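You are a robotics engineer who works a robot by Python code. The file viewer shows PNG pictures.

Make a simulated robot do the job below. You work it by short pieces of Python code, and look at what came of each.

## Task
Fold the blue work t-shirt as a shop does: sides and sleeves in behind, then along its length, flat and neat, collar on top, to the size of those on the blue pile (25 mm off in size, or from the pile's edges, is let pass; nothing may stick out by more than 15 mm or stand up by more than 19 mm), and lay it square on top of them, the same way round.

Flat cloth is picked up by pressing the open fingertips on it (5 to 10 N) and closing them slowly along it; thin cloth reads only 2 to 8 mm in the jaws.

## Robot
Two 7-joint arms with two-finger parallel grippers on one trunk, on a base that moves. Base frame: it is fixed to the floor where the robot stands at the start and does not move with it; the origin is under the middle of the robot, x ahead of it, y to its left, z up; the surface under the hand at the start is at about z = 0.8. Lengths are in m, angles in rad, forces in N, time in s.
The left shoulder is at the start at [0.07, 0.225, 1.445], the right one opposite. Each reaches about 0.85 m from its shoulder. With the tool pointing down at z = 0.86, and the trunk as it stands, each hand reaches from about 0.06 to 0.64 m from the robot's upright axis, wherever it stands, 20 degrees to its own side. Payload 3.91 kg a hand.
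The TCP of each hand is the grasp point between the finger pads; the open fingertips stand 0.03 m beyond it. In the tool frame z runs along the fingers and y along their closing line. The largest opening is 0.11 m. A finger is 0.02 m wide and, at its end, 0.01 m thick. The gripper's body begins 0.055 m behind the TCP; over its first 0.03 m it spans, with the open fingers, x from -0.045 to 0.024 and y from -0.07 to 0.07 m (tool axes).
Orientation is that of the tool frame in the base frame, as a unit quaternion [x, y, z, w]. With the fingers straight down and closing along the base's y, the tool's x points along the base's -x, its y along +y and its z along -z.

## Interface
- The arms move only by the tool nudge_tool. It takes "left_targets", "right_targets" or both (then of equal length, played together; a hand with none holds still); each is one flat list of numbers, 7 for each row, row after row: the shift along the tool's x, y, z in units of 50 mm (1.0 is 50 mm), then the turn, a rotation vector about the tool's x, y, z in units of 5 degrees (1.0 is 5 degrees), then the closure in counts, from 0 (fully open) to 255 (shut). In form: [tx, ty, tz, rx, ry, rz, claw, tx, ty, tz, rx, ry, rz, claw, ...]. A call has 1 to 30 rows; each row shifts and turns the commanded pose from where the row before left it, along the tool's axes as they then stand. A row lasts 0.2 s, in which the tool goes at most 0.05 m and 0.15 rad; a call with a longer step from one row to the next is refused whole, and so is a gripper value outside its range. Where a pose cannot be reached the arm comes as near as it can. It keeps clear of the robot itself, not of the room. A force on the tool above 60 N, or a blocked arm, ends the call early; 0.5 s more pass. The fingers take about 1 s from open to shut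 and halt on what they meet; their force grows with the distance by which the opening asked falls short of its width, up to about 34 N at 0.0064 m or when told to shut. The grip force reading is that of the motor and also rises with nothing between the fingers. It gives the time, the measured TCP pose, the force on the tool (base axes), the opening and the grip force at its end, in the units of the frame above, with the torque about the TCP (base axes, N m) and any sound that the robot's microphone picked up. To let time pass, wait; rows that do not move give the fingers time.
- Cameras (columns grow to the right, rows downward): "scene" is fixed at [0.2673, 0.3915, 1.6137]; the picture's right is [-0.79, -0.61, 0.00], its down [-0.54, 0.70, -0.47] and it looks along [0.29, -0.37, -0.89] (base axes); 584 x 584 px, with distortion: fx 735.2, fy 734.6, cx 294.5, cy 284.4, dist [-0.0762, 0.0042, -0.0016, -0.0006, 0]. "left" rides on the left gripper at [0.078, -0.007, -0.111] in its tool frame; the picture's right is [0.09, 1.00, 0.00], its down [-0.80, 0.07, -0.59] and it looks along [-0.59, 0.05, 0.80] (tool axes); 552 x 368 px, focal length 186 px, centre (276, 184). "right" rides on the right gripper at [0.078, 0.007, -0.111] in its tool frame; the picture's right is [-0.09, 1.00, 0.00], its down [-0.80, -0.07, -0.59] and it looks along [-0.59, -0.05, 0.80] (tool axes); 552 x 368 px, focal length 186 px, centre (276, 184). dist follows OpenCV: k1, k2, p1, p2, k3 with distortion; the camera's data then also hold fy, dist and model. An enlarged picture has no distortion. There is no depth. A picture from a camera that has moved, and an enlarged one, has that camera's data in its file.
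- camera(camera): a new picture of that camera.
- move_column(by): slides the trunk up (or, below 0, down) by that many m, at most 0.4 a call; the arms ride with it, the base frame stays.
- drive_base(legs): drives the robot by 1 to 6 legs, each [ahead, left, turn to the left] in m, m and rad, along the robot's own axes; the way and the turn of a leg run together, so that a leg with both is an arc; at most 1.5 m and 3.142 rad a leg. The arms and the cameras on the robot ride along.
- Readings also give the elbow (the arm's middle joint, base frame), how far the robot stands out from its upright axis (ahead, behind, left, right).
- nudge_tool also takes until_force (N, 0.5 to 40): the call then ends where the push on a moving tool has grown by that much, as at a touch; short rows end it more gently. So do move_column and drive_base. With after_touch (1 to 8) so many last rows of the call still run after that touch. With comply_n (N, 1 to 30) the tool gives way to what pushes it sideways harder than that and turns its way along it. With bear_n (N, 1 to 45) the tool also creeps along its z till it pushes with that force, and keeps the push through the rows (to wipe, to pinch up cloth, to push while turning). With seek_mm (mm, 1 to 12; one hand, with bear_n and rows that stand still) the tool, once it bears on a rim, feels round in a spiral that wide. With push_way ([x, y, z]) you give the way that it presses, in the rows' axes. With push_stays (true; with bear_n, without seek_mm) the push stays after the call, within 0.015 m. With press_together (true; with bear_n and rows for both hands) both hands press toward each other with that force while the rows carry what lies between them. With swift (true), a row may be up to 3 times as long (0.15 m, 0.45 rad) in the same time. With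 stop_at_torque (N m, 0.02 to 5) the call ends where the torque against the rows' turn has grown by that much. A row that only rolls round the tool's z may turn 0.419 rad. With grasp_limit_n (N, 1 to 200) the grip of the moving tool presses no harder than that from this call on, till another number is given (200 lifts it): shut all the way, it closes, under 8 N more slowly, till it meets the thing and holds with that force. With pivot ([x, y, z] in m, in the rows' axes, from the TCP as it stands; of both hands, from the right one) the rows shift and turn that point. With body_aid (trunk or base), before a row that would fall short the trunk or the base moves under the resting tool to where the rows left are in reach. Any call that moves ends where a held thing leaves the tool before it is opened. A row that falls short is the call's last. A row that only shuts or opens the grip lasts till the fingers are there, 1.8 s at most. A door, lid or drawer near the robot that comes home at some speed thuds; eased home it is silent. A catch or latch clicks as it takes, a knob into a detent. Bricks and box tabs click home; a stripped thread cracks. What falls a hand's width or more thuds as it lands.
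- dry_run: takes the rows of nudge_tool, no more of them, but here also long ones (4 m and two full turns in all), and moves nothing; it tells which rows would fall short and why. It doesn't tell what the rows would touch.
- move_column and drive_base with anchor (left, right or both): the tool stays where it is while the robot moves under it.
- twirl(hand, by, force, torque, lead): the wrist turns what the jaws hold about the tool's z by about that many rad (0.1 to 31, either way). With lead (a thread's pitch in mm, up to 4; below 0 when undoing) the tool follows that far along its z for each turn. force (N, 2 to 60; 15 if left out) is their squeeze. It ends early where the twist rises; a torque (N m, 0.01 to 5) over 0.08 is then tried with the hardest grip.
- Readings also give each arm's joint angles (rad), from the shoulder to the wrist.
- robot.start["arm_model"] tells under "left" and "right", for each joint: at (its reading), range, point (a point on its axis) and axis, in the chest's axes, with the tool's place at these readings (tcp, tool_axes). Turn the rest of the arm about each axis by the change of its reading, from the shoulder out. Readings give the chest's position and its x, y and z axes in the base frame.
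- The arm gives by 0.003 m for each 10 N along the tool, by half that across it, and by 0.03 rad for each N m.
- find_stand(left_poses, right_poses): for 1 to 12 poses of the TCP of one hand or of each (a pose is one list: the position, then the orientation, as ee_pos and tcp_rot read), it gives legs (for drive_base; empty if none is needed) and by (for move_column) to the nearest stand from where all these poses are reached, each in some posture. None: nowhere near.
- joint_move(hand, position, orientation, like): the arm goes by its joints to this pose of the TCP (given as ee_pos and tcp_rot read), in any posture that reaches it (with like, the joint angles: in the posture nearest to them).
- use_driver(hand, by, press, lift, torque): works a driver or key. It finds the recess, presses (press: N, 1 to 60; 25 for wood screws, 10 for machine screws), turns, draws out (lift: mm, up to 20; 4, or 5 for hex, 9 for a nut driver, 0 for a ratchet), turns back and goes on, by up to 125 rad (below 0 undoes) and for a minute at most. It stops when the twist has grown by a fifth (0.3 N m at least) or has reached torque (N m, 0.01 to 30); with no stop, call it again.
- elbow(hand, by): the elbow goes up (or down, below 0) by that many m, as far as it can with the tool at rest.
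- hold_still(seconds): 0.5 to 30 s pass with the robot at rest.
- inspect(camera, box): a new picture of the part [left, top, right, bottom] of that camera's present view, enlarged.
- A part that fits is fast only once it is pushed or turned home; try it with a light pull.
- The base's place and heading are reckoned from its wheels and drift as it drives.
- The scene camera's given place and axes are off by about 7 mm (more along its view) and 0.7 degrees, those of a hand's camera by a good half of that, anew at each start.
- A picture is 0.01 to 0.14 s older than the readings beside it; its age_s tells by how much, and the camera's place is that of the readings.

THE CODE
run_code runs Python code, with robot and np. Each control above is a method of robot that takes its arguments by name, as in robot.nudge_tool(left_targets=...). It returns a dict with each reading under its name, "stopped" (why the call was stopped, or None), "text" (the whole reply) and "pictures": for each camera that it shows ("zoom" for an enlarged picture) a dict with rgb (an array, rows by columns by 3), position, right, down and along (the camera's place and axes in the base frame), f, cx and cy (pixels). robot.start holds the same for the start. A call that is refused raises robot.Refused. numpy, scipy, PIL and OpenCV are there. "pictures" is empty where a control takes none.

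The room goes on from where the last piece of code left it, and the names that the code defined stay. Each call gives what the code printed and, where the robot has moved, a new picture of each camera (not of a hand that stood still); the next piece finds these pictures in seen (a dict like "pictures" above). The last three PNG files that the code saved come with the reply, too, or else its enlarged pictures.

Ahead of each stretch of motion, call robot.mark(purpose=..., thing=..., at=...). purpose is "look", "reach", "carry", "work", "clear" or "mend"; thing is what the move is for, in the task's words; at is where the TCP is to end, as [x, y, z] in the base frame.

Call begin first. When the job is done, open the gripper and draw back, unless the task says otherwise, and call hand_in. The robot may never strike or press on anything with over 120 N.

Request:
begin()

```text
The code runs in /workdir/runs/start0.
time_s: 0.0
left_ee_pos: [0.4738, 0.4065, 1.0718]
left_tcp_rot: [0.0, 1.0, 0.0, -0.001]
left_ft_force: [0.0, 0.0, 0.0]
left_wrist_torque: [0.0, 0.0, 0.0]
left_gripper_width: 0.1098
left_grip_force: 0.0
left_joint angles: [1.07, 1.131, -1.234, 1.475, -1.428, -0.195, 1.864]
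left_elbow: [0.2, 0.488, 1.381]
right_ee_pos: [0.4418, -0.0413, 1.0389]
right_tcp_rot: [0.0, 1.0, -0.001, -0.001]
right_ft_force: [0.0, 0.0, 0.0]
right_wrist_torque: [0.0, 0.0, 0.0]
right_gripper_width: 0.1098
right_grip_force: 0.1
right_joint angles: [0.113, -0.066, -0.44, 1.721, -0.045, -1.85, 0.489]
right_elbow: [0.122, -0.197, 1.15]
trunk travel left (down, up): [-0.94, 0.0]
robot x, y, heading: [-0.0002, -0.0004, -0.002]
stands out: [0.53, 0.26, 0.56, 0.28]
chest position: [0.0051, 0.0027, 1.4448]
chest axes: [[1.0, 0.0, -0.0035], [0.0, 1.0, -0.0019], [0.0035, 0.0019, 1.0]]
at 0 s; pictures: scene, right, left
```

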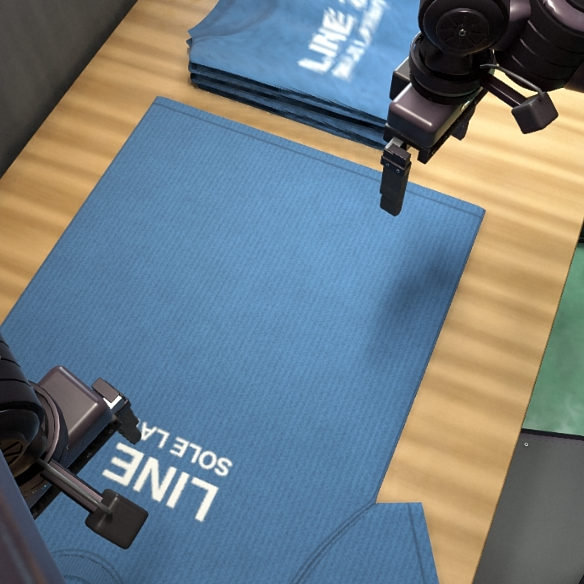

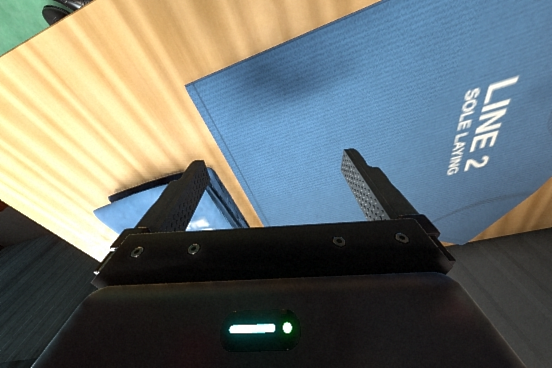

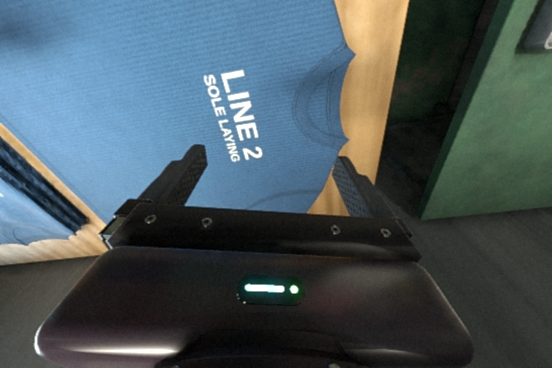

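```python
import cv2, json
from PIL import Image
S=robot.start
print(S.keys())
for k,p in S['pictures'].items():
    print(k,{a:(b if a!='rgb' else b.shape) for a,b in p.items()})
print(S['arm_model'])
print(S['text'])
```

```text
dict_keys(['stopped', 'text', 'time_s', 'left_ee_pos', 'left_tcp_rot', 'left_ft_force', 'left_wrist_torque', 'left_gripper_width', 'left_grip_force', 'left_joint angles', 'left_elbow', 'right_ee_pos', 'right_tcp_rot', 'right_ft_force', 'right_wrist_torque', 'right_gripper_width', 'right_grip_force', 'right_joint angles', 'right_elbow', 'trunk travel left (down, up)', 'robot x, y, heading', 'stands out', 'chest position', 'chest axes', 'pictures', 'arm_model'])
scene {'position': array([0.2673, 0.3915, 1.6137]), 'right': array([-0.7887, -0.6148,  0.    ]), 'down': array([-0.5442,  0.6981, -0.4653]), 'along': array([ 0.2861, -0.367 , -0.8851]), 'f': 735.2, 'cx': 294.5, 'cy': 284.4, 'fy': 734.6, 'dist': array([-0.0762,  0.0042, -0.0016, -0.0006,  0.    ]), 'model': 'radial', 'age_s': 0.072, 'rgb': (584, 584, 3)}
right {'position': array([ 0.3644, -0.0341,  1.1502]), 'right': array([ 0.087 ,  0.9962, -0.0017]), 'down': array([ 0.8015, -0.0691,  0.594 ]), 'along': array([ 0.5917, -0.0531, -0.8044]), 'f': 186.2, 'cx': 276.0, 'cy': 184.0, 'age_s': 0.025, 'rgb': (368, 552, 3)}
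left {'position': array([0.3958, 0.3992, 1.1829]), 'right': array([-8.88e-02,  9.96e-01, -1.00e-04]), 'down': array([0.8014, 0.0716, 0.5939]), 'along': array([ 0.5915,  0.0527, -0.8046]), 'f': 186.2, 'cx': 276.0, 'cy': 184.0, 'age_s': 0.027, 'rgb': (368, 552, 3)}
{'left': {'at': [1.07024, 1.13062, -1.23325, 1.47411, -1.42803, -0.19495, 1.86436], 'range': [[-1.15192, 2.96706], [-0.40143, 2.56563], [-2.56563, 2.56563], [0.03491, 2.51327], [-1.46608, 1.46608], [-2.00713, 2.00713], [-3.00197, 3.00197]], 'point': [[0.0649, 0.1523, 0.0007], [0.0649, 0.2223, 0.0008], [0.0986, 0.3037, -0.0173], [0.1954, 0.4858, -0.0619], [0.4691, 0.4155, -0.1044], [0.4653, 0.4018, -0.178], [0.4656, 0.402, -0.233]], 'axis': [[0.0, -1.0, -0.0019], [0.4769, -0.0017, 0.879], [-0.3745, -0.9051, 0.2015], [-0.1866, -0.1393, -0.9725], [-0.285, -0.9396, 0.1893], [-0.9572, 0.2895, -0.0041], [-0.0053, -0.0032, 1.0]], 'slides': [False, False, False, False, False, False, False], 'tcp': [0.4663, 0.4024, -0.368], 'tool_axes': [[-1.0, 0.0002, -0.0053], [0.0001, 1.0, 0.0032], [0.0053, 0.0032, -1.0]]}, 'right': {'at': [0.11275, -0.06597, -0.44035, 1.72107, -0.04485, -1.84935, 0.48817], 'range': [[-1.15192, 2.96706], [-0.40143, 2.56563], [-2.56563, 2.56563], [0.03491, 2.51327], [-1.46608, 1.46608], [-2.00713, 2.00713], [-3.00197, 3.00197]], 'point': [[0.0649, -0.1577, 0.0001], [0.0649, -0.2277, 0.0], [0.0753, -0.2216, -0.0892], [0.1175, -0.1989, -0.2946], [0.3698, -0.0794, -0.2339], [0.4334, -0.0456, -0.2129], [0.4337, -0.0455, -0.2679]], 'axis': [[0.0, -1.0, -0.0019], [-0.9933, 0.0002, -0.1159], [0.1157, 0.0678, -0.991], [0.4303, -0.9026, -0.0115], [0.2483, 0.1307, -0.9598], [0.4688, -0.8833, 0.001], [0.0056, 0.0018, -1.0]], 'slides': [False, False, False, False, False, False, False], 'tcp': [0.4345, -0.0453, -0.4029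], 'tool_axes': [[-1.0, 0.0004, -0.0056], [0.0003, 1.0, 0.0018], [0.0056, 0.0018, -1.0]]}}
time_s: 0.0
left_ee_pos: [0.4738, 0.4065, 1.0718]
left_tcp_rot: [0.0, 1.0, 0.0, -0.001]
left_ft_force: [0.0, 0.0, 0.0]
left_wrist_torque: [0.0, 0.0, 0.0]
left_gripper_width: 0.1098
left_grip_force: 0.0
left_joint angles: [1.07, 1.131, -1.234, 1.475, -1.428, -0.195, 1.864]
left_elbow: [0.2, 0.488, 1.381]
right_ee_pos: [0.4418, -0.0413, 1.0389]
right_tcp_rot: [0.0, 1.0, -0.001, -0.001]
right_ft_force: [0.0, 0.0, 0.0]
right_wrist_torque: [0.0, 0.0, 0.0]
right_gripper_width: 0.1098
right_grip_force: 0.1
right_joint angles: [0.113, -0.066, -0.44, 1.721, -0.045, -1.85, 0.489]
right_elbow: [0.122, -0.197, 1.15]
trunk travel left (down, up): [-0.94, 0.0]
robot x, y, heading: [-0.0002, -0.0004, -0.002]
stands out: [0.53, 0.26, 0.56, 0.28]
chest position: [0.0051, 0.0027, 1.4448]
chest axes: [[1.0, 0.0, -0.0035], [0.0, 1.0, -0.0019], [0.0035, 0.0019, 1.0]]
at 0 s; pictures: none, as the robot has not moved
```

```python
def proj(p,P):
    P=np.asarray(P,float); d=P-p['position']
    z=d@p['along']; x=(d@p['right'])/z; y=(d@p['down'])/z
    if 'dist' in p and p.get('dist') is not None:
        k1,k2,p1,p2,k3=p['dist']; r2=x*x+y*y; s=1+k1*r2+k2*r2**2+k3*r2**3
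        x,y=x*s+2*p1*x*y+p2*(r2+2*x*x), y*s+p1*(r2+2*y*y)+2*p2*x*y
        z=np.where(r2>1.2,-1,z)
    u=p['f']*x+p['cx']; v=p.get('fy',p['f'])*y+p['cy']
    return np.where(z>0,u,-1e4),np.where(z>0,v,-1e4)
def ray(p,u,v):
    if 'dist' in p and p.get('dist') is not None:
        K=np.array([[p['f'],0,p['cx']],[0,p.get('fy',p['f']),p['cy']],[0,0,1]])
        x,y=cv2.undistortPoints(np.array([[[u,v]]],float),K,np.array(p['dist']))[0,0]
    else: x=(u-p['cx'])/p['f']; y=(v-p['cy'])/p['f']
    return p['along']+x*p['right']+y*p['down']
def bp(p,u,v,z=0.8):
    r=ray(p,u,v); return p['position']+r*(z-p['position'][2])/r[2]
def ortho(p,z=0.8,xr=(0.1,1.1),yr=(-0.7,0.8),s=700,grid=True,step=0.1):
    # picture: up=+x, left=+y
    W=int((yr[1]-yr[0])*s); H=int((xr[1]-xr[0])*s)
    ys=yr[1]-(np.arange(W)+.5)/s; xs=xr[1]-(np.arange(H)+.5)/s
    X,Y=np.meshgrid(xs,ys,indexing='ij')
    u,v=proj(p,np.stack([X,Y,np.full_like(X,z)],-1))
    im=cv2.remap(np.ascontiguousarray(p['rgb']),u.astype('f4'),v.astype('f4'),cv2.INTER_CUBIC)
    if grid:
        ov=im.copy()
        for x in np.arange(np.ceil(xr[0]/step)*step,xr[1],step):
            r=int((xr[1]-x)*s); cv2.line(ov,(0,r),(W,r),(255,0,0),1); cv2.putText(im,f'{x:.2f}',(2,r-2),0,0.4,(255,255,0),1);cv2.putText(ov,f'{x:.2f}',(2,r-2),0,0.4,(255,255,0),1)
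        for y in np.arange(np.ceil(yr[0]/step)*step,yr[1],step):
            c=int((yr[1]-y)*s); cv2.line(ov,(c,0),(c,H),(255,0,0),1); cv2.putText(im,f'{y:.2f}',(c+2,12),0,0.4,(255,255,0),1);cv2.putText(ov,f'{y:.2f}',(c+2,12),0,0.4,(255,255,0),1)
        im=cv2.addWeighted(im,0.65,ov,0.35,0)
    return im
def save(im,n): Image.fromarray(im).save(n)
P0=S['pictures']
for k in P0: save(ortho(P0[k]),f'o_{k}.png')
```

```text
at 0 s; pictures: o_scene.png, o_right.png, o_left.png
```

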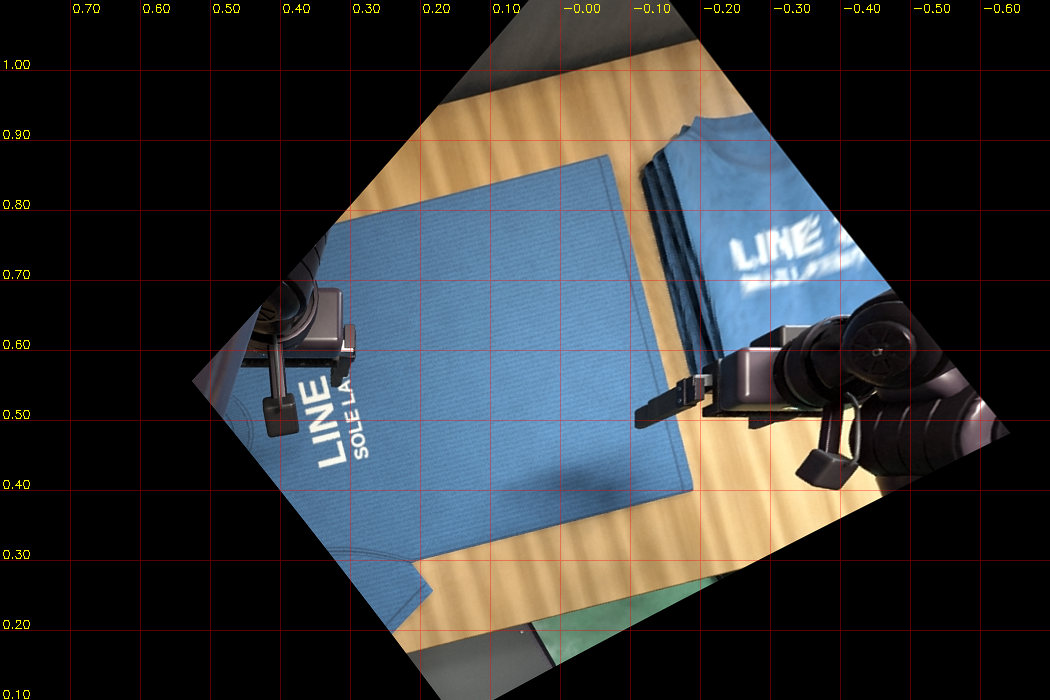

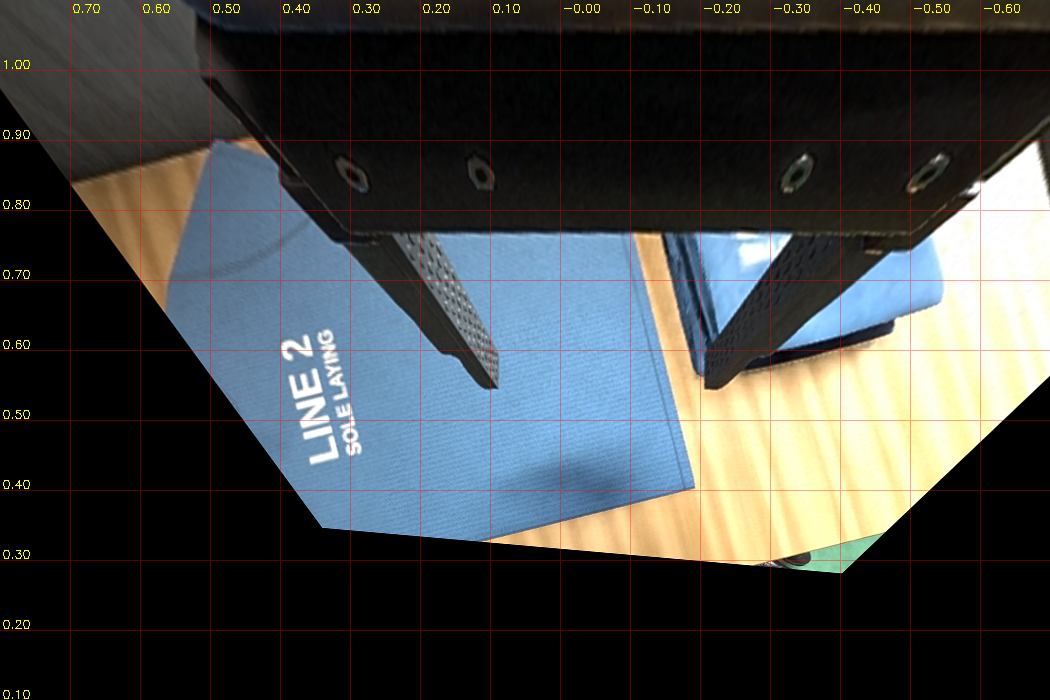

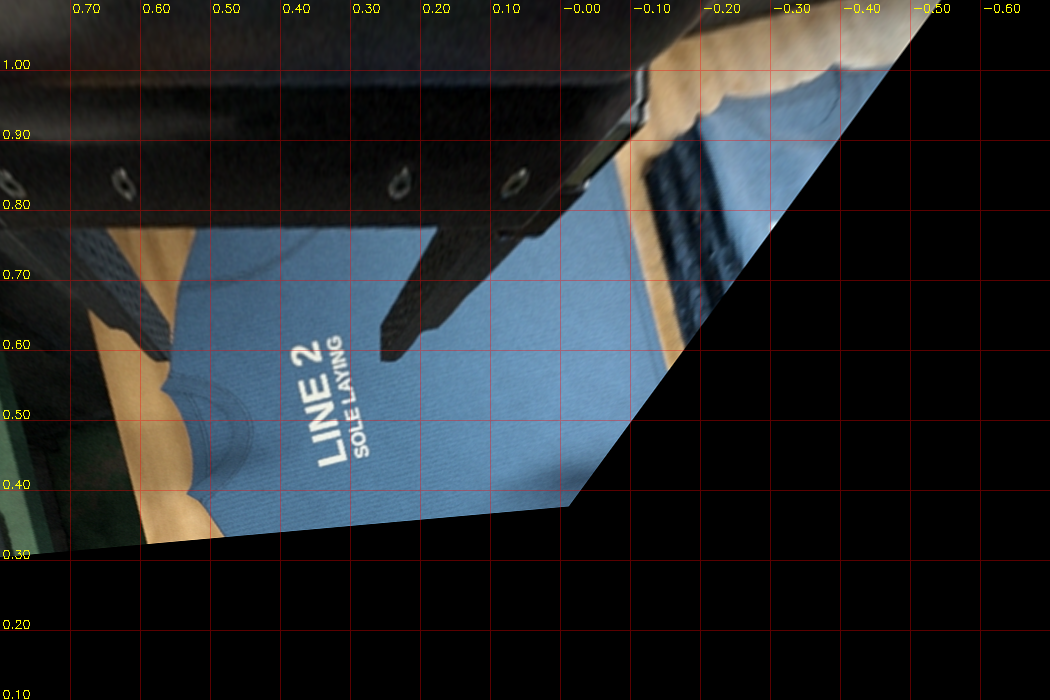

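```python
z1=robot.inspect(camera='scene',box=[170,0,410,170])
z2=robot.inspect(camera='left',box=[250,0,450,200])
z3=robot.inspect(camera='right',box=[70,130,290,270])
for z in (z1,z2,z3):
    p=z['pictures']['zoom']; print({a:(b if a!='rgb' else b.shape) for a,b in p.items()})
```

```text
{'position': array([0.2673, 0.3915, 1.6137]), 'right': array([-0.7887, -0.6148,  0.    ]), 'down': array([-0.5442,  0.6981, -0.4653]), 'along': array([ 0.2861, -0.367 , -0.8851]), 'f': 1767.2, 'cx': 302.7, 'cy': 746.0, 'age_s': 0.072, 'rgb': (584, 584, 3)}
{'position': array([0.3958, 0.3992, 1.1829]), 'right': array([-8.88e-02,  9.96e-01, -1.00e-04]), 'down': array([0.8014, 0.0716, 0.5939]), 'along': array([ 0.5915,  0.0527, -0.8046]), 'f': 342.6, 'cx': 139.8, 'cy': 338.6, 'age_s': 0.027, 'rgb': (368, 552, 3)}
{'position': array([ 0.3644, -0.0341,  1.1502]), 'right': array([ 0.087 ,  0.9962, -0.0017]), 'down': array([ 0.8015, -0.0691,  0.594 ]), 'along': array([ 0.5917, -0.0531, -0.8044]), 'f': 467.2, 'cx': 516.9, 'cy': 143.9, 'age_s': 0.025, 'rgb': (368, 552, 3)}
at 0 s; pictures: 002_zoom.png, 003_zoom.png, 004_zoom.png
```

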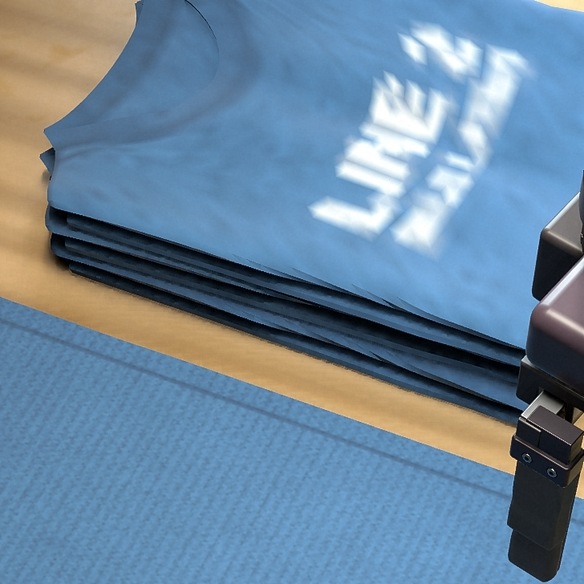

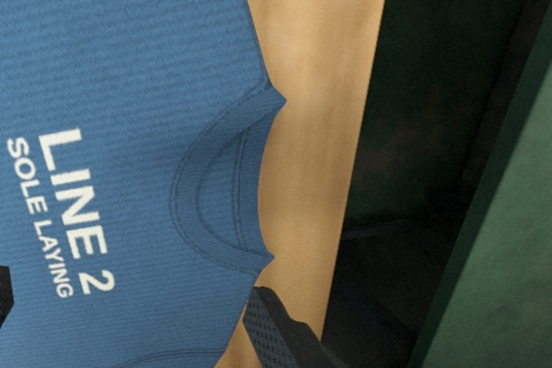

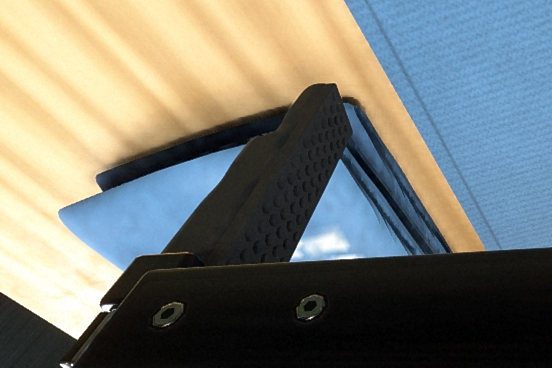

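```python
import os
print(os.cpu_count())
def zoom(cam,box):
    return robot.inspect(camera=cam,box=[int(b) for b in box])['pictures']['zoom']
def tiles(cam,nx,ny,box=None):
    W,H=(584,584) if cam=='scene' else (552,368)
    l,t,r,b=box or (0,0,W,H)
    out=[]
    for j in range(ny):
        for i in range(nx):
            out.append(zoom(cam,[max(0,l+(r-l)*i/nx-4),max(0,t+(b-t)*j/ny-4),min(W,l+(r-l)*(i+1)/nx+4),min(H,t+(b-t)*(j+1)/ny+4)]))
    return out
T0={c:tiles(c,3,3) for c in ('scene','left','right')}
def mosaic(ps,X):
    acc=np.zeros(X.shape[:2]+(3,),np.uint8); best=np.full(X.shape[:2],-1.0)
    for p in ps:
        u,v=proj(p,X); h,w=p['rgb'].shape[:2]
        m=np.minimum(np.minimum(u,w-1-u),np.minimum(v,h-1-v))
        im=cv2.remap(np.ascontiguousarray(p['rgb']),u.astype('f4'),v.astype('f4'),cv2.INTER_LINEAR)
        k=(m>best)&(m>0); acc[k]=im[k]; best[k]=m[k]
    return acc
TH=np.radians(14.4)
def frame(th):
    return np.array([np.cos(th),np.sin(th),0]),np.array([-np.sin(th),np.cos(th),0])
A,B=frame(TH); Z=np.array([0,0,1.])
def W(a,b,z): return a*A+b*B+z*Z
def ab(P): P=np.asarray(P); return np.array([P@A,P@B,P[2]])
def omap(ps,z=0.8,ar=(0.1,1.1),br=(-0.8,0.6),s=750,step=0.1,grid=True):
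    if isinstance(ps,dict): ps=[ps]
    Wd=int((br[1]-br[0])*s); H=int((ar[1]-ar[0])*s)
    bs=br[1]-(np.arange(Wd)+.5)/s; as_=ar[1]-(np.arange(H)+.5)/s
    a,b=np.meshgrid(as_,bs,indexing='ij')
    im=mosaic(ps,a[...,None]*A+b[...,None]*B+z*Z)
    if grid:
        ov=im.copy()
        for x in np.arange(np.ceil(ar[0]/step-1e-6)*step,ar[1],step):
            r=int((ar[1]-x)*s); cv2.line(ov,(0,r),(Wd,r),(255,0,0),1)
            for q in (im,ov): cv2.putText(q,f'{x:.2f}',(2,r-2),0,0.4,(255,255,0),1)
        for y in np.arange(np.ceil(br[0]/step-1e-6)*step,br[1],step):
            c=int((br[1]-y)*s); cv2.line(ov,(c,0),(c,H),(255,0,0),1)
            for q in (im,ov): cv2.putText(q,f'{y:.2f}',(c+2,12),0,0.4,(255,255,0),1)
        im=cv2.addWeighted(im,0.65,ov,0.35,0)
    return im
for c in T0: save(omap(T0[c]),f'm_{c}.png')
```

```text
2
at 0 s; pictures: m_scene.png, m_left.png, m_right.png
```

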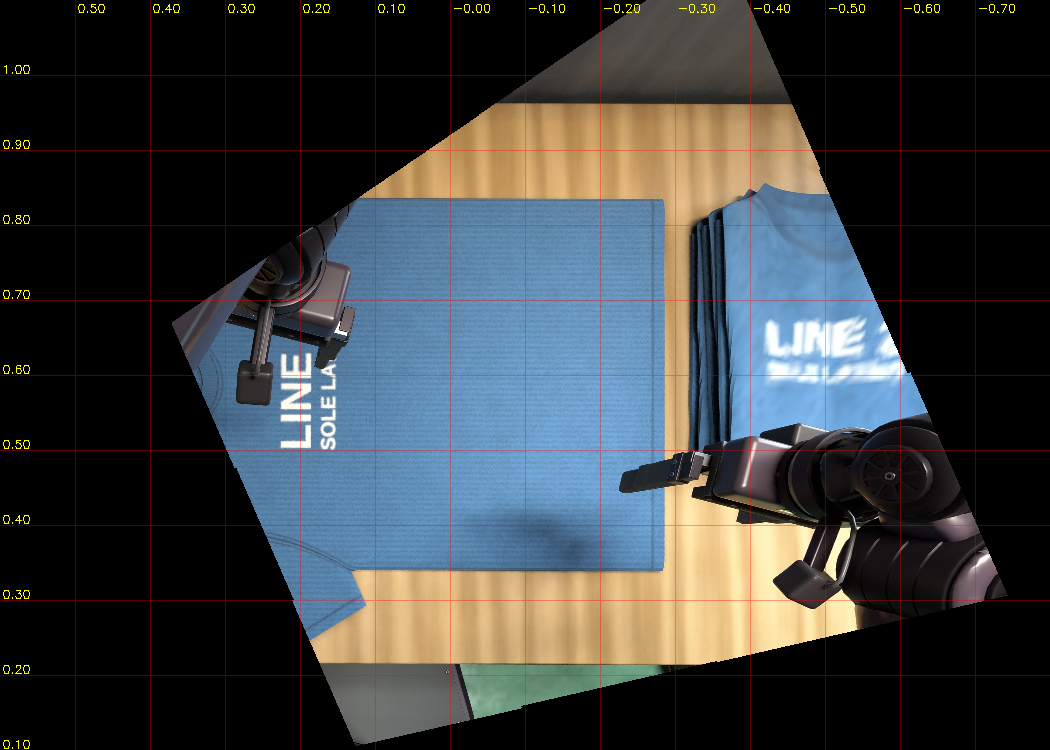

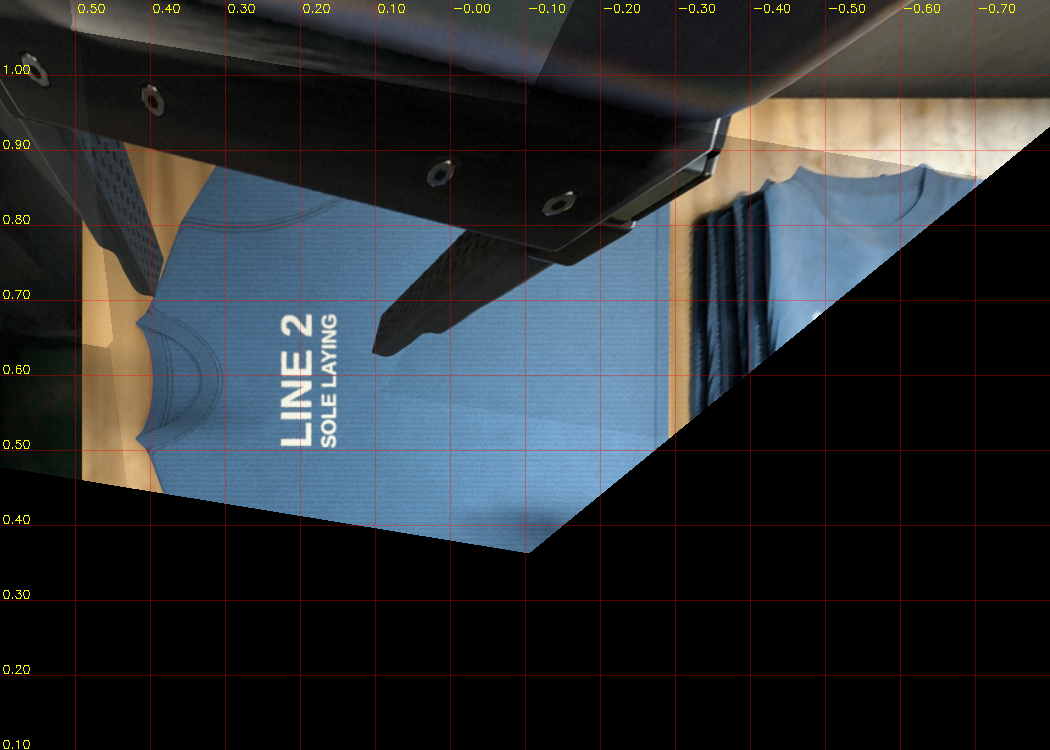

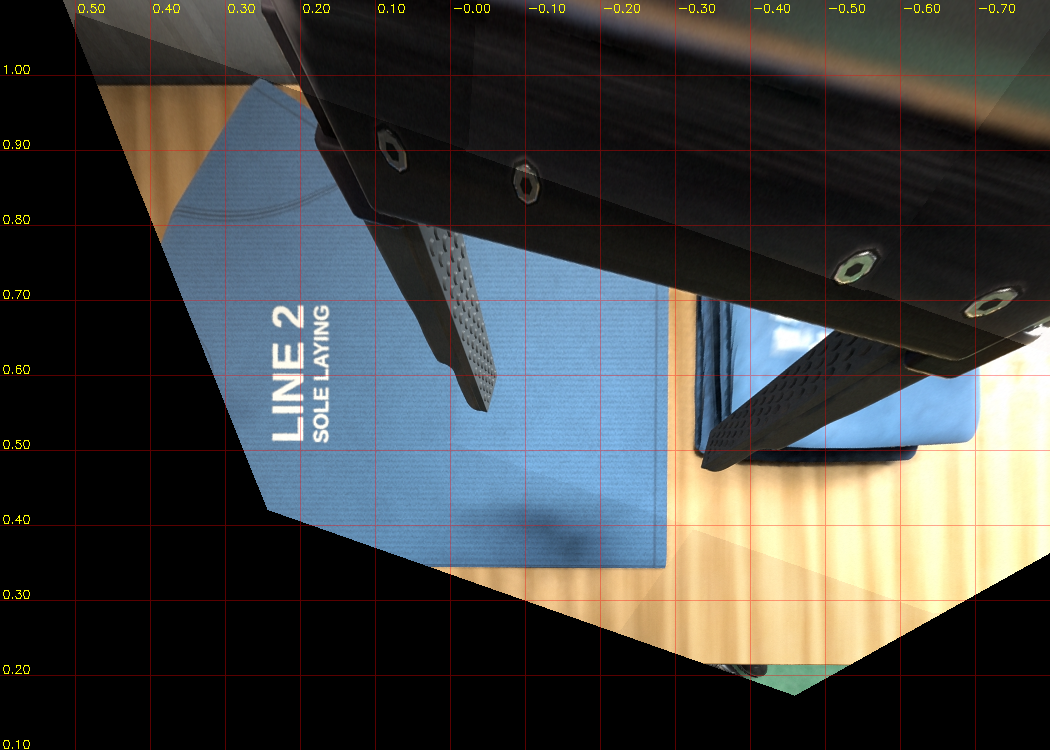

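```python
za=zoom('scene',[175,10,275,110]); zb=zoom('left',[0,150,140,270]); zc=zoom('right',[80,150,260,250])
```

```text
at 0 s; pictures: 032_zoom.png, 033_zoom.png, 034_zoom.png
```

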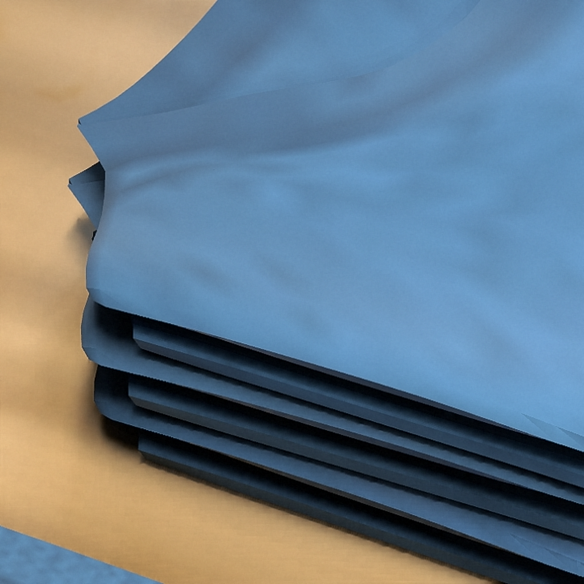

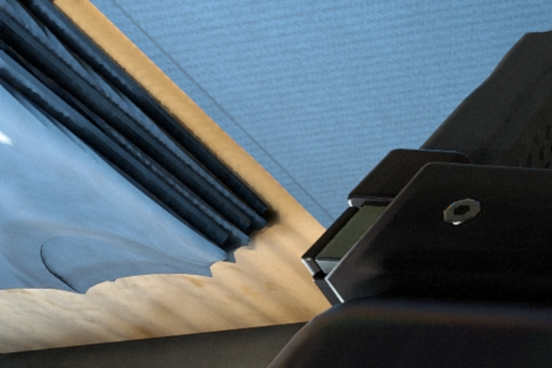

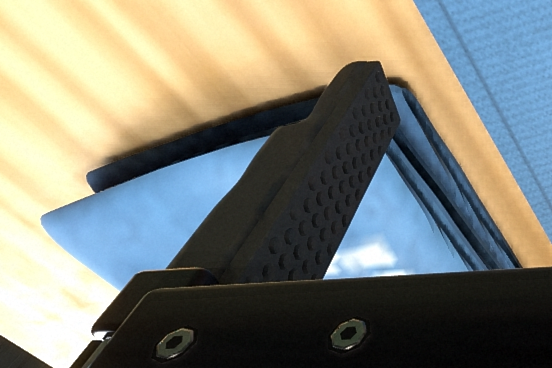

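```python
for z in (0.84,0.85):
    ims=[omap(T0[c],z=z,ar=(0.44,0.90),br=(-0.68,-0.26),s=1100,step=0.05) for c in ('scene','left','right')]
    save(np.hstack(ims),f'pile_{int(z*1000)}.png')
ims=[omap(T0[c],z=0.8,ar=(0.48,0.72),br=(0.13,0.27),s=3000,step=0.02) for c in ('scene','left','right')]
save(np.hstack(ims),'print.png')
```

```text
at 0 s; pictures: pile_840.png, pile_850.png, print.png
```

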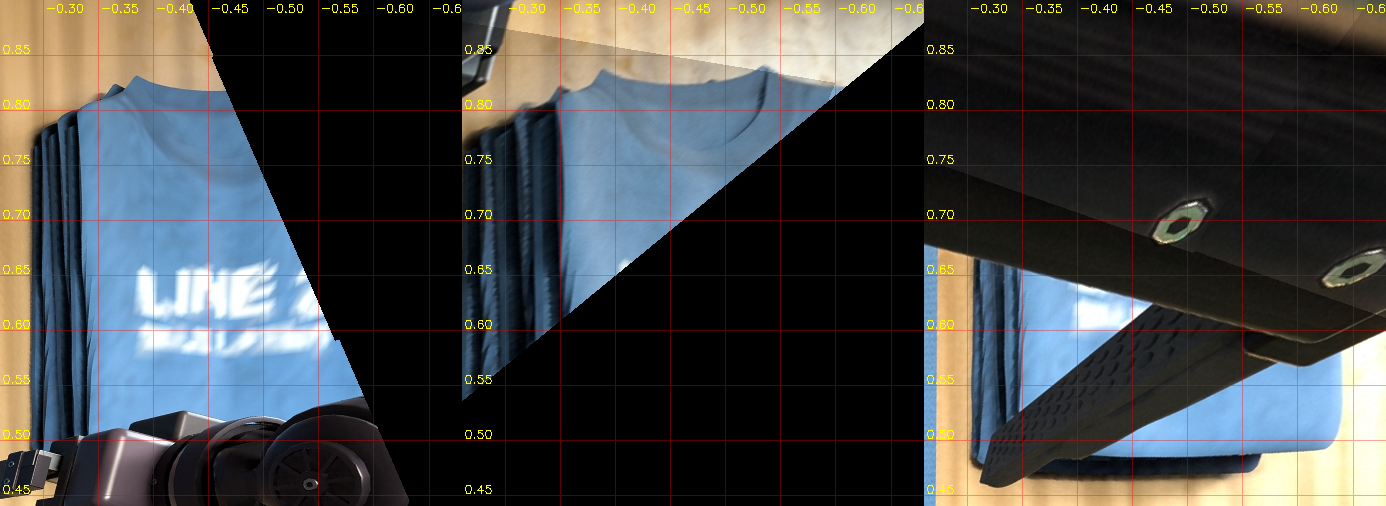

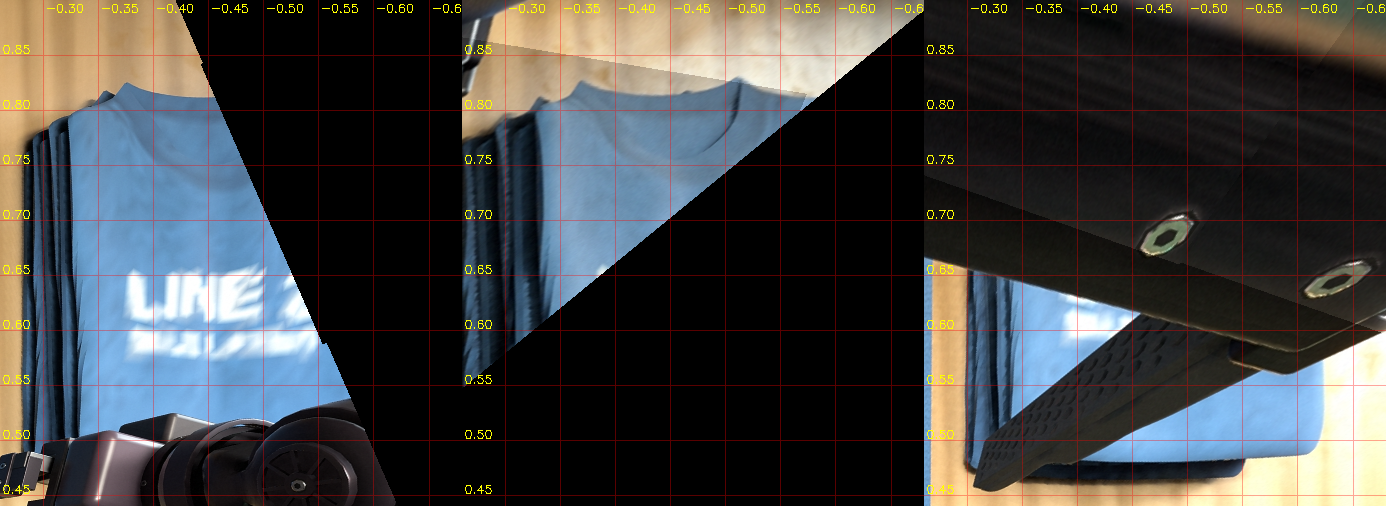

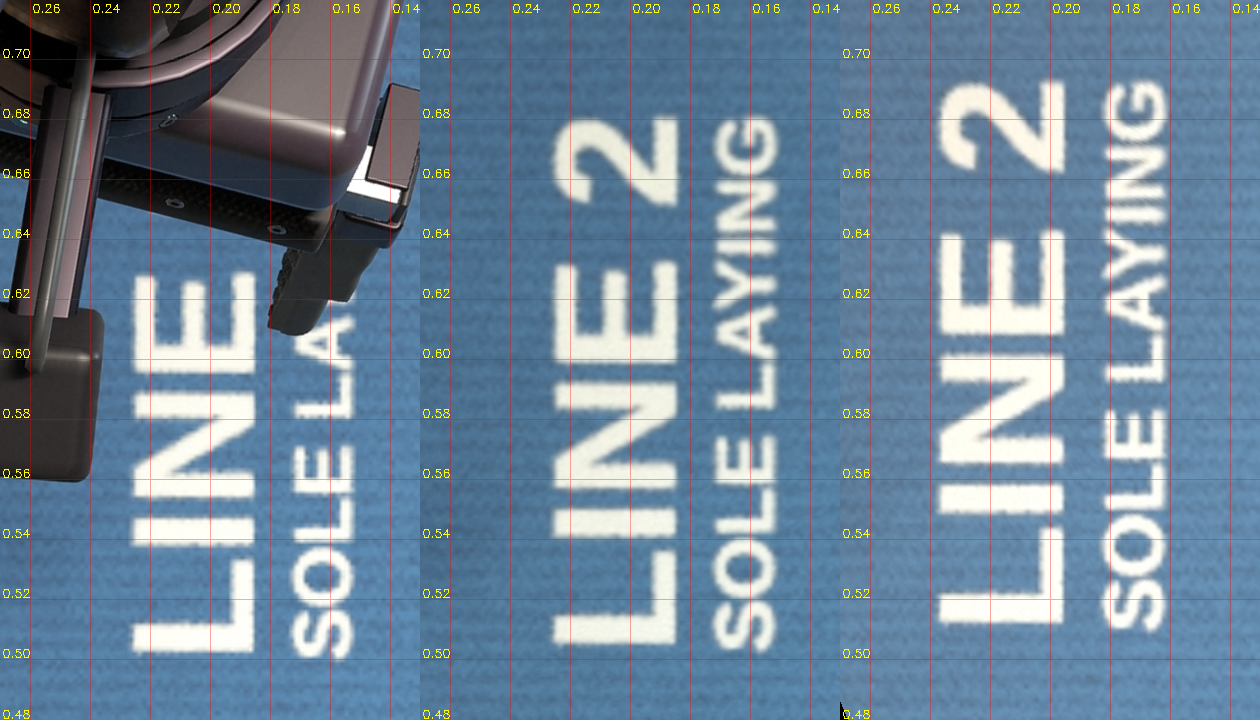

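```python
za=zoom('scene',[420,160,518,258]); zb=zoom('left',[280,45,380,160]); zc=zoom('scene',[340,460,440,560])
```

```text
at 0 s; pictures: 035_zoom.png, 036_zoom.png, 037_zoom.png
```

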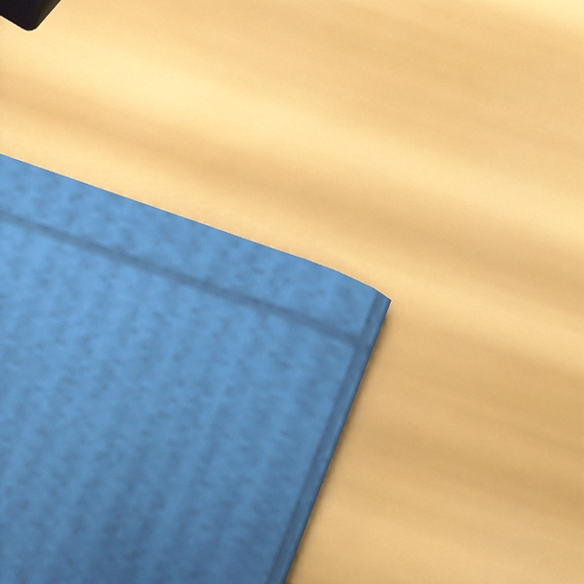

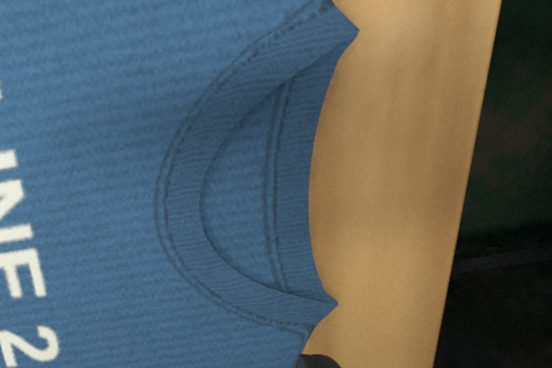

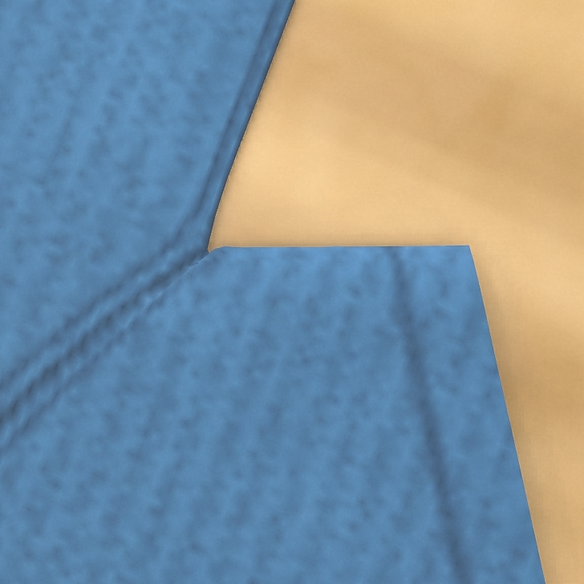

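```python
from scipy.spatial.transform import Rotation as Rot
from scipy.optimize import least_squares
from scipy.ndimage import gaussian_filter1d
def edge(ps,z,axis,c0,t0,t1,half=0.012,n=6,kind='bw'):
    # edge at constant a (axis=0) or constant b (axis=1); returns points (a,b)
    out=[]
    for t in np.linspace(t0,t1,n):
        cs=c0+np.arange(-half,half,0.0002); ts=t+np.linspace(-0.003,0.003,9)
        C,Tt=np.meshgrid(cs,ts)
        a,b=(C,Tt) if axis==0 else (Tt,C)
        im=mosaic(ps,a[...,None]*A+b[...,None]*B+z*Z).astype(float).mean(0)
        sig=im[:,0]
        g=np.abs(gaussian_filter1d(sig,3,order=1)); i=g[5:-5].argmax()+5
        out.append((cs[i],t) if axis==0 else (t,cs[i]))
    return np.array(out)
E={}
E['scene','hem']=np.vstack([edge(T0['scene'],0.8,1,-0.285,0.36,0.43,n=3),edge(T0['scene'],0.8,1,-0.285,0.52,0.81)])
E['left','hem']=edge(T0['left'],0.8,1,-0.29,0.54,0.80)
E['right','hem']=edge(T0['right'],0.8,1,-0.29,0.36,0.69)
E['scene','side']=edge(T0['scene'],0.8,0,0.34,-0.26,0.11)
E['right','side']=edge(T0['right'],0.8,0,0.343,-0.26,0.0)
E['scene','side2']=edge(T0['scene'],0.8,0,0.835,-0.26,0.11)
E['scene','tnear']=edge(T0['scene'],0.8,0,0.215,-0.28,0.15)
E['right','tnear']=edge(T0['right'],0.8,0,0.215,-0.43,-0.51,n=3)
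E['scene','tfar']=edge(T0['scene'],0.8,0,0.963,-0.09,-0.43)
E['left','tfar']=edge(T0['left'],0.8,0,0.97,-0.42,-0.78)
E['right','tfar']=edge(T0['right'],0.8,0,0.987,0.29,0.45,n=4)
E['left','tleft']=edge(T0['left'],0.8,1,0.49,0.48,0.76)
for k,v in E.items(): print(k,np.round(v,4).tolist())
```

```text
('scene', 'hem') [[0.36, -0.2862], [0.395, -0.286], [0.43, -0.286], [0.52, -0.2862], [0.578, -0.2862], [0.636, -0.2862], [0.694, -0.2862], [0.752, -0.2858], [0.81, -0.2862]]
('left', 'hem') [[0.54, -0.2912], [0.592, -0.2914], [0.644, -0.2918], [0.696, -0.2922], [0.748, -0.2912], [0.8, -0.2928]]
('right', 'hem') [[0.36, -0.2888], [0.426, -0.2892], [0.492, -0.2898], [0.558, -0.2904], [0.624, -0.2908], [0.69, -0.2914]]
('scene', 'side') [[0.3382, -0.26], [0.3384, -0.186], [0.3388, -0.112], [0.3392, -0.038], [0.3394, 0.036], [0.3396, 0.11]]
('right', 'side') [[0.3422, -0.26], [0.3424, -0.208], [0.3428, -0.156], [0.343, -0.104], [0.3434, -0.052], [0.3344, 0.0]]
('scene', 'side2') [[0.8348, -0.26], [0.835, -0.186], [0.8352, -0.112], [0.8354, -0.038], [0.8356, 0.036], [0.8358, 0.11]]
('scene', 'tnear') [[0.2136, -0.28], [0.2146, -0.194], [0.215, -0.108], [0.2154, -0.022], [0.2152, 0.064], [0.2154, 0.15]]
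('right', 'tnear') [[0.2144, -0.43], [0.2142, -0.47], [0.214, -0.51]]
('scene', 'tfar') [[0.9622, -0.09], [0.962, -0.158], [0.9618, -0.226], [0.9616, -0.294], [0.9614, -0.362], [0.9612, -0.43]]
('left', 'tfar') [[0.9682, -0.42], [0.9684, -0.492], [0.9686, -0.564], [0.9688, -0.636], [0.9688, -0.708], [0.9686, -0.78]]
('right', 'tfar') [[0.9862, 0.29], [0.986, 0.3433], [0.9858, 0.3967], [0.9858, 0.45]]
('left', 'tleft') [[0.48, 0.4908], [0.536, 0.4908], [0.592, 0.4906], [0.648, 0.4906], [0.704, 0.4906], [0.76, 0.4904]]
at 0 s; pictures: none, as the robot has not moved
```

```python
def corr(p,c):
    # c: 6 numbers in the camera's own axes (shift, rotvec)
    M=np.stack([p['right'],p['down'],p['along']],1)
    u,_,vt=np.linalg.svd(M); M=u@vt
    M2=M@Rot.from_rotvec(c[3:]).as_matrix()
    q=dict(p); q['position']=p['position']+M@c[:3]; q['right'],q['down'],q['along']=M2.T
    return q
def rebp(cam,c,a,b,z0,z):
    p=P0[cam]; d=W(a,b,z0)-p['position']
    loc=np.array([d@p['right'],d@p['down'],d@p['along']])
    q=corr(p,c); r=loc[0]*q['right']+loc[1]*q['down']+loc[2]*q['along']
    return q['position']+r*(z-q['position'][2])/r[2]
E['right','side']=E['right','side'][:5]
pts={'Ltl':{'scene':(0.502,0.226),'left':(0.5055,0.226),'right':(0.5125,0.2375)},
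'Lbl':{'scene':(0.502,0.1855),'left':(0.5055,0.185),'right':(0.512,0.196)},
'Etr':{'scene':(0.628,0.2255),'left':(0.632,0.2255),'right':(0.642,0.237)},
'Ebr':{'scene':(0.629,0.185),'left':(0.6325,0.1845),'right':(0.643,0.1955)},
'2br':{'left':(0.681,0.184),'right':(0.6925,0.195)}}
cams=['scene','left','right']; lines=['hem','side','side2','tnear','tfar','tleft']
def res(x):
    C={k:x[6*i:6*i+6] for i,k in enumerate(cams)}; zt,th,ths=x[18:21]; L=dict(zip(lines,x[21:]))
    r=[]
    for k in cams:
        sp,sr=(0.005,0.007) if k=='scene' else (0.0025,0.0045)
        r+=list(C[k][:3]/sp)+list(C[k][3:]/sr)
    r.append((zt-0.8)/0.01)
    for (cam,l),v in E.items():
        tb=l[0]=='t'; a_,b_=frame(th if tb else ths)
        for a,b in v:
            P=rebp(cam,C[cam],a,b,0.8,zt+(0 if tb else 0.003))
            r.append(((P@b_ if l in('hem','tleft') else P@a_)-L[l])/0.001)
    for n,d in pts.items():
        Ps=np.array([rebp(cam,C[cam],a,b,0.8,zt+0.004)[:2] for cam,(a,b) in d.items()])
        r+=list(((Ps-Ps.mean(0))/0.0007).ravel())
    return np.array(r)
x0=np.r_[np.zeros(18),0.8,TH,TH,-0.286,0.34,0.835,0.215,0.963,0.49]
sol=least_squares(res,x0,x_scale=0.01); x=sol.x
cov=np.linalg.inv(sol.jac.T@sol.jac)
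print(np.round(x[:18].reshape(3,6),4)); print(x[18],np.degrees(x[19:21]),x[21:]); print(np.sqrt(np.diag(cov))[18:], sol.cost)
CC={k:x[6*i:6*i+6].copy() for i,k in enumerate(cams)}
def cz(cam,ps): 
    return [corr(p,CC[cam]) for p in ps] if isinstance(ps,list) else corr(ps,CC[cam])
def tri(obs):
    M=np.zeros((3,3)); v=np.zeros(3)
    for o,r in obs:
        r=r/np.linalg.norm(r); N=np.eye(3)-np.outer(r,r); M+=N; v+=N@o
    P=np.linalg.solve(M,v)
    return P,[np.linalg.norm(np.cross(P-o,r/np.linalg.norm(r))) for o,r in obs]
def oray(cam,a,b,z0):
    o=corr(P0[cam],CC[cam])['position']; return o,rebp(cam,CC[cam],a,b,z0,0.8)-o
P,e=tri([oray('scene',0.825,-0.376,0.85),oray('left',0.827,-0.370,0.85)]); print('neck L',ab(P),e)
for z in (0.845,0.85,0.855):
    print(z,'neckL',ab(rebp('left',CC['left'],0.827,-0.370,0.85,z)),'neckR',ab(rebp('left',CC['left'],0.830,-0.512,0.85,z)),'cornerR',ab(rebp('right',CC['right'],0.55,-0.623,0.85,z)),'edgeL',[ab(rebp(c,CC[c],0.63,b,0.85,z))[1] for c,b in (('scene',-0.327),('left',-0.335),('right',-0.341))])
```

```text
[[-0.001  -0.0009 -0.0019  0.0016 -0.0019  0.0023]
 [-0.0008  0.0016 -0.0022  0.0004  0.0006  0.0018]
 [ 0.0006 -0.0024  0.0027  0.0037  0.0018 -0.0013]]
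0.8047123892789106 [14.19749687 14.16690395] [-0.28049561  0.34233672  0.8363496   0.21858153  0.96513835  0.49156242]
[0.00322677 0.00295485 0.00331395 0.00359979 0.0019552  0.00361237
 0.00230248 0.00439603 0.00384256] 5.072423382299034
neck L [ 0.83351265 -0.38501609  0.84436269] [np.float64(5.3320251957112154e-05), np.float64(5.332025195719855e-05)]
0.845 neckL [ 0.83291866 -0.38376725  0.845     ] neckR [ 0.83556922 -0.52804882  0.845     ] cornerR [ 0.54991801 -0.62110194  0.845     ] edgeL [np.float64(-0.3341077193435322), np.float64(-0.347983998300032), np.float64(-0.339252825457135)]
0.85 neckL [ 0.82777559 -0.37391583  0.85      ] neckR [ 0.83038725 -0.51607969  0.85      ] cornerR [ 0.54651054 -0.61284402  0.85      ] edgeL [np.float64(-0.32990901209239454), np.float64(-0.3386577934637696), np.float64(-0.3356672957513152)]
0.855 neckL [ 0.82263253 -0.36406441  0.855     ] neckR [ 0.82520528 -0.50411056  0.855     ] cornerR [ 0.54310307 -0.60458611  0.855     ] edgeL [np.float64(-0.32571030484125696), np.float64(-0.3293315886275073), np.float64(-0.3320817660454956)]
at 0 s; pictures: none, as the robot has not moved
```

```python
TH=np.radians(14.18); A,B=frame(TH); ZT=0.805
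last=dict(S)
def pose(h,r=None):
    r=r or last
    return np.array(r[h+'_ee_pos'],float),Rot.from_quat(r[h+'_tcp_rot'])
def ori(yaw=0,ta=0,tb=0):
    # yaw 0: tool x=+b, y=+a, z down.  yaw in deg about up; ta: fingers lean toward +a; tb: toward +b
    R0=Rot.from_matrix(np.stack([B,A,-Z],1))
    return Rot.from_rotvec(A*np.radians(tb))*Rot.from_rotvec(-B*np.radians(ta))*Rot.from_rotvec(Z*np.radians(yaw))*R0
def cnt(w): return float(np.clip(255*(1-w/0.11),0,255))
def rows(p0,R0,traj):
    out=[];p,R=p0,R0
    for q,Q,c in traj:
        out+=list(R.inv().apply(q-p)/0.05)+list(np.degrees((R.inv()*Q).as_rotvec())/5)+[c]
        p,R=q,Q
    return [float(v) for v in out]
def ease(n,k=0.25):
    t=(np.arange(n)+0.5)/n; v=np.minimum(1,np.minimum(t,1-t)/k+0.15); s=np.cumsum(v); return s/s[-1]
from scipy.interpolate import PchipInterpolator, CubicSpline
from scipy.spatial.transform import Slerp
def path(way,n,us=None,k=0.25):
    # way: list of (p,R,c); smooth curve through them, n rows
    P=np.array([w[0] for w in way])
    if us is None:
        d=np.linalg.norm(np.diff(P,axis=0),axis=1)+1e-6; us=np.r_[0,np.cumsum(d)]/d.sum()
    f=PchipInterpolator(us,P); sl=Slerp(us,Rot.concatenate([w[1] for w in way])); cs=[w[2] for w in way]
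    return [(f(s),sl(min(s,us[-1])),float(np.interp(s,us,cs))) for s in ease(n,k)]
def brief(r):
    s=f"t={r.get('time_s')} stopped={r['stopped']}\n"
    for h in('left','right'):
        if h+'_ee_pos' in r:
            p,R=pose(h,r); M=R.as_matrix()
            s+=f" {h}: ab={np.round(ab(p),4)} z^={np.round(ab(M[:,2]),2)} x^={np.round(ab(M[:,0]),2)} F={np.round(ab(r[h+'_ft_force']),1)} w={r[h+'_gripper_width']} g={r[h+'_grip_force']} q={r[h+'_joint angles']} elb={np.round(ab(r[h+'_elbow']),2)}\n"
    print(s,end='')
def go(L=None,Rr=None,dry=False,**kw):
    global last
    args={}
    if L is not None: args['left_targets']=rows(*pose('left'),L)
    if Rr is not None: args['right_targets']=rows(*pose('right'),Rr)
    if dry:
        r=robot.dry_run(**args); print(r['text']); return r
    r=robot.nudge_tool(**args,**kw); last={**last,**r}; brief(last); return r
TC={c:cz(c,T0[c]) for c in T0}
print('shoulder edge',[np.round(edge(TC['left'],ZT+.003,1,b0,a,a,n=1)[0],4) for a,b0 in((0.46,0.385),(0.48,0.39),(0.59,0.4),(0.73,0.385),(0.77,0.37))])
print('hem',edge(TC['scene'],ZT+.003,1,-0.281,0.40,0.8,n=3).round(4).tolist(),'sides',edge(TC['scene'],ZT+.003,0,0.342,-0.25,0.1,n=2).round(4).tolist(),edge(TC['scene'],ZT+.003,0,0.836,-0.25,0.1,n=2).round(4).tolist())
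def seq(b):
    return [(W(0.445,b,0.88),ori(),116),(W(0.445,b,0.835),ori(),116),(W(0.53,b,0.98),ori(ta=15),255),(W(0.62,b,1.11),ori(ta=30),255),(W(0.45,b,0.96),ori(ta=30),255),(W(0.29,b,0.845),ori(ta=30),255),(W(0.29,b,0.92),ori(ta=20),200),(W(0.575,b,0.88),ori(),116),(W(0.575,b,0.835),ori(),116),(W(0.31,b,1.10),ori(),255),(W(0.58,b,0.85),ori(ta=-15),255)]
r=go(seq(0.35),seq(-0.26),dry=True)
```

```text
shoulder edge [array([0.46  , 0.3896]), array([0.48 , 0.397]), array([0.59 , 0.397]), array([0.73  , 0.3876]), array([0.77  , 0.3704])]
hem [[0.4, -0.2804], [0.6, -0.2804], [0.8, -0.2804]] sides [[0.3422, -0.25], [0.3426, 0.1]] [[0.8362, -0.25], [0.8362, 0.1]]
left hand would fall short: row 11 (row 11: joint 3 at its end (1 is at the shoulder); short by 0.018 m and 0.017 rad; the last pose is in reach with the trunk moved by -0.1 m; with body_aid the robot looks for a place from which the rows are in reach)
right hand would fall short: row 8, 9, 10, 11 (row 8: the arm is stretched; short by 0.012 m and 0.017 rad; the last pose is in reach with the trunk moved by -0.2 m; with body_aid the robot looks for a place from which the rows are in reach)
at 0 s; pictures: scene
```

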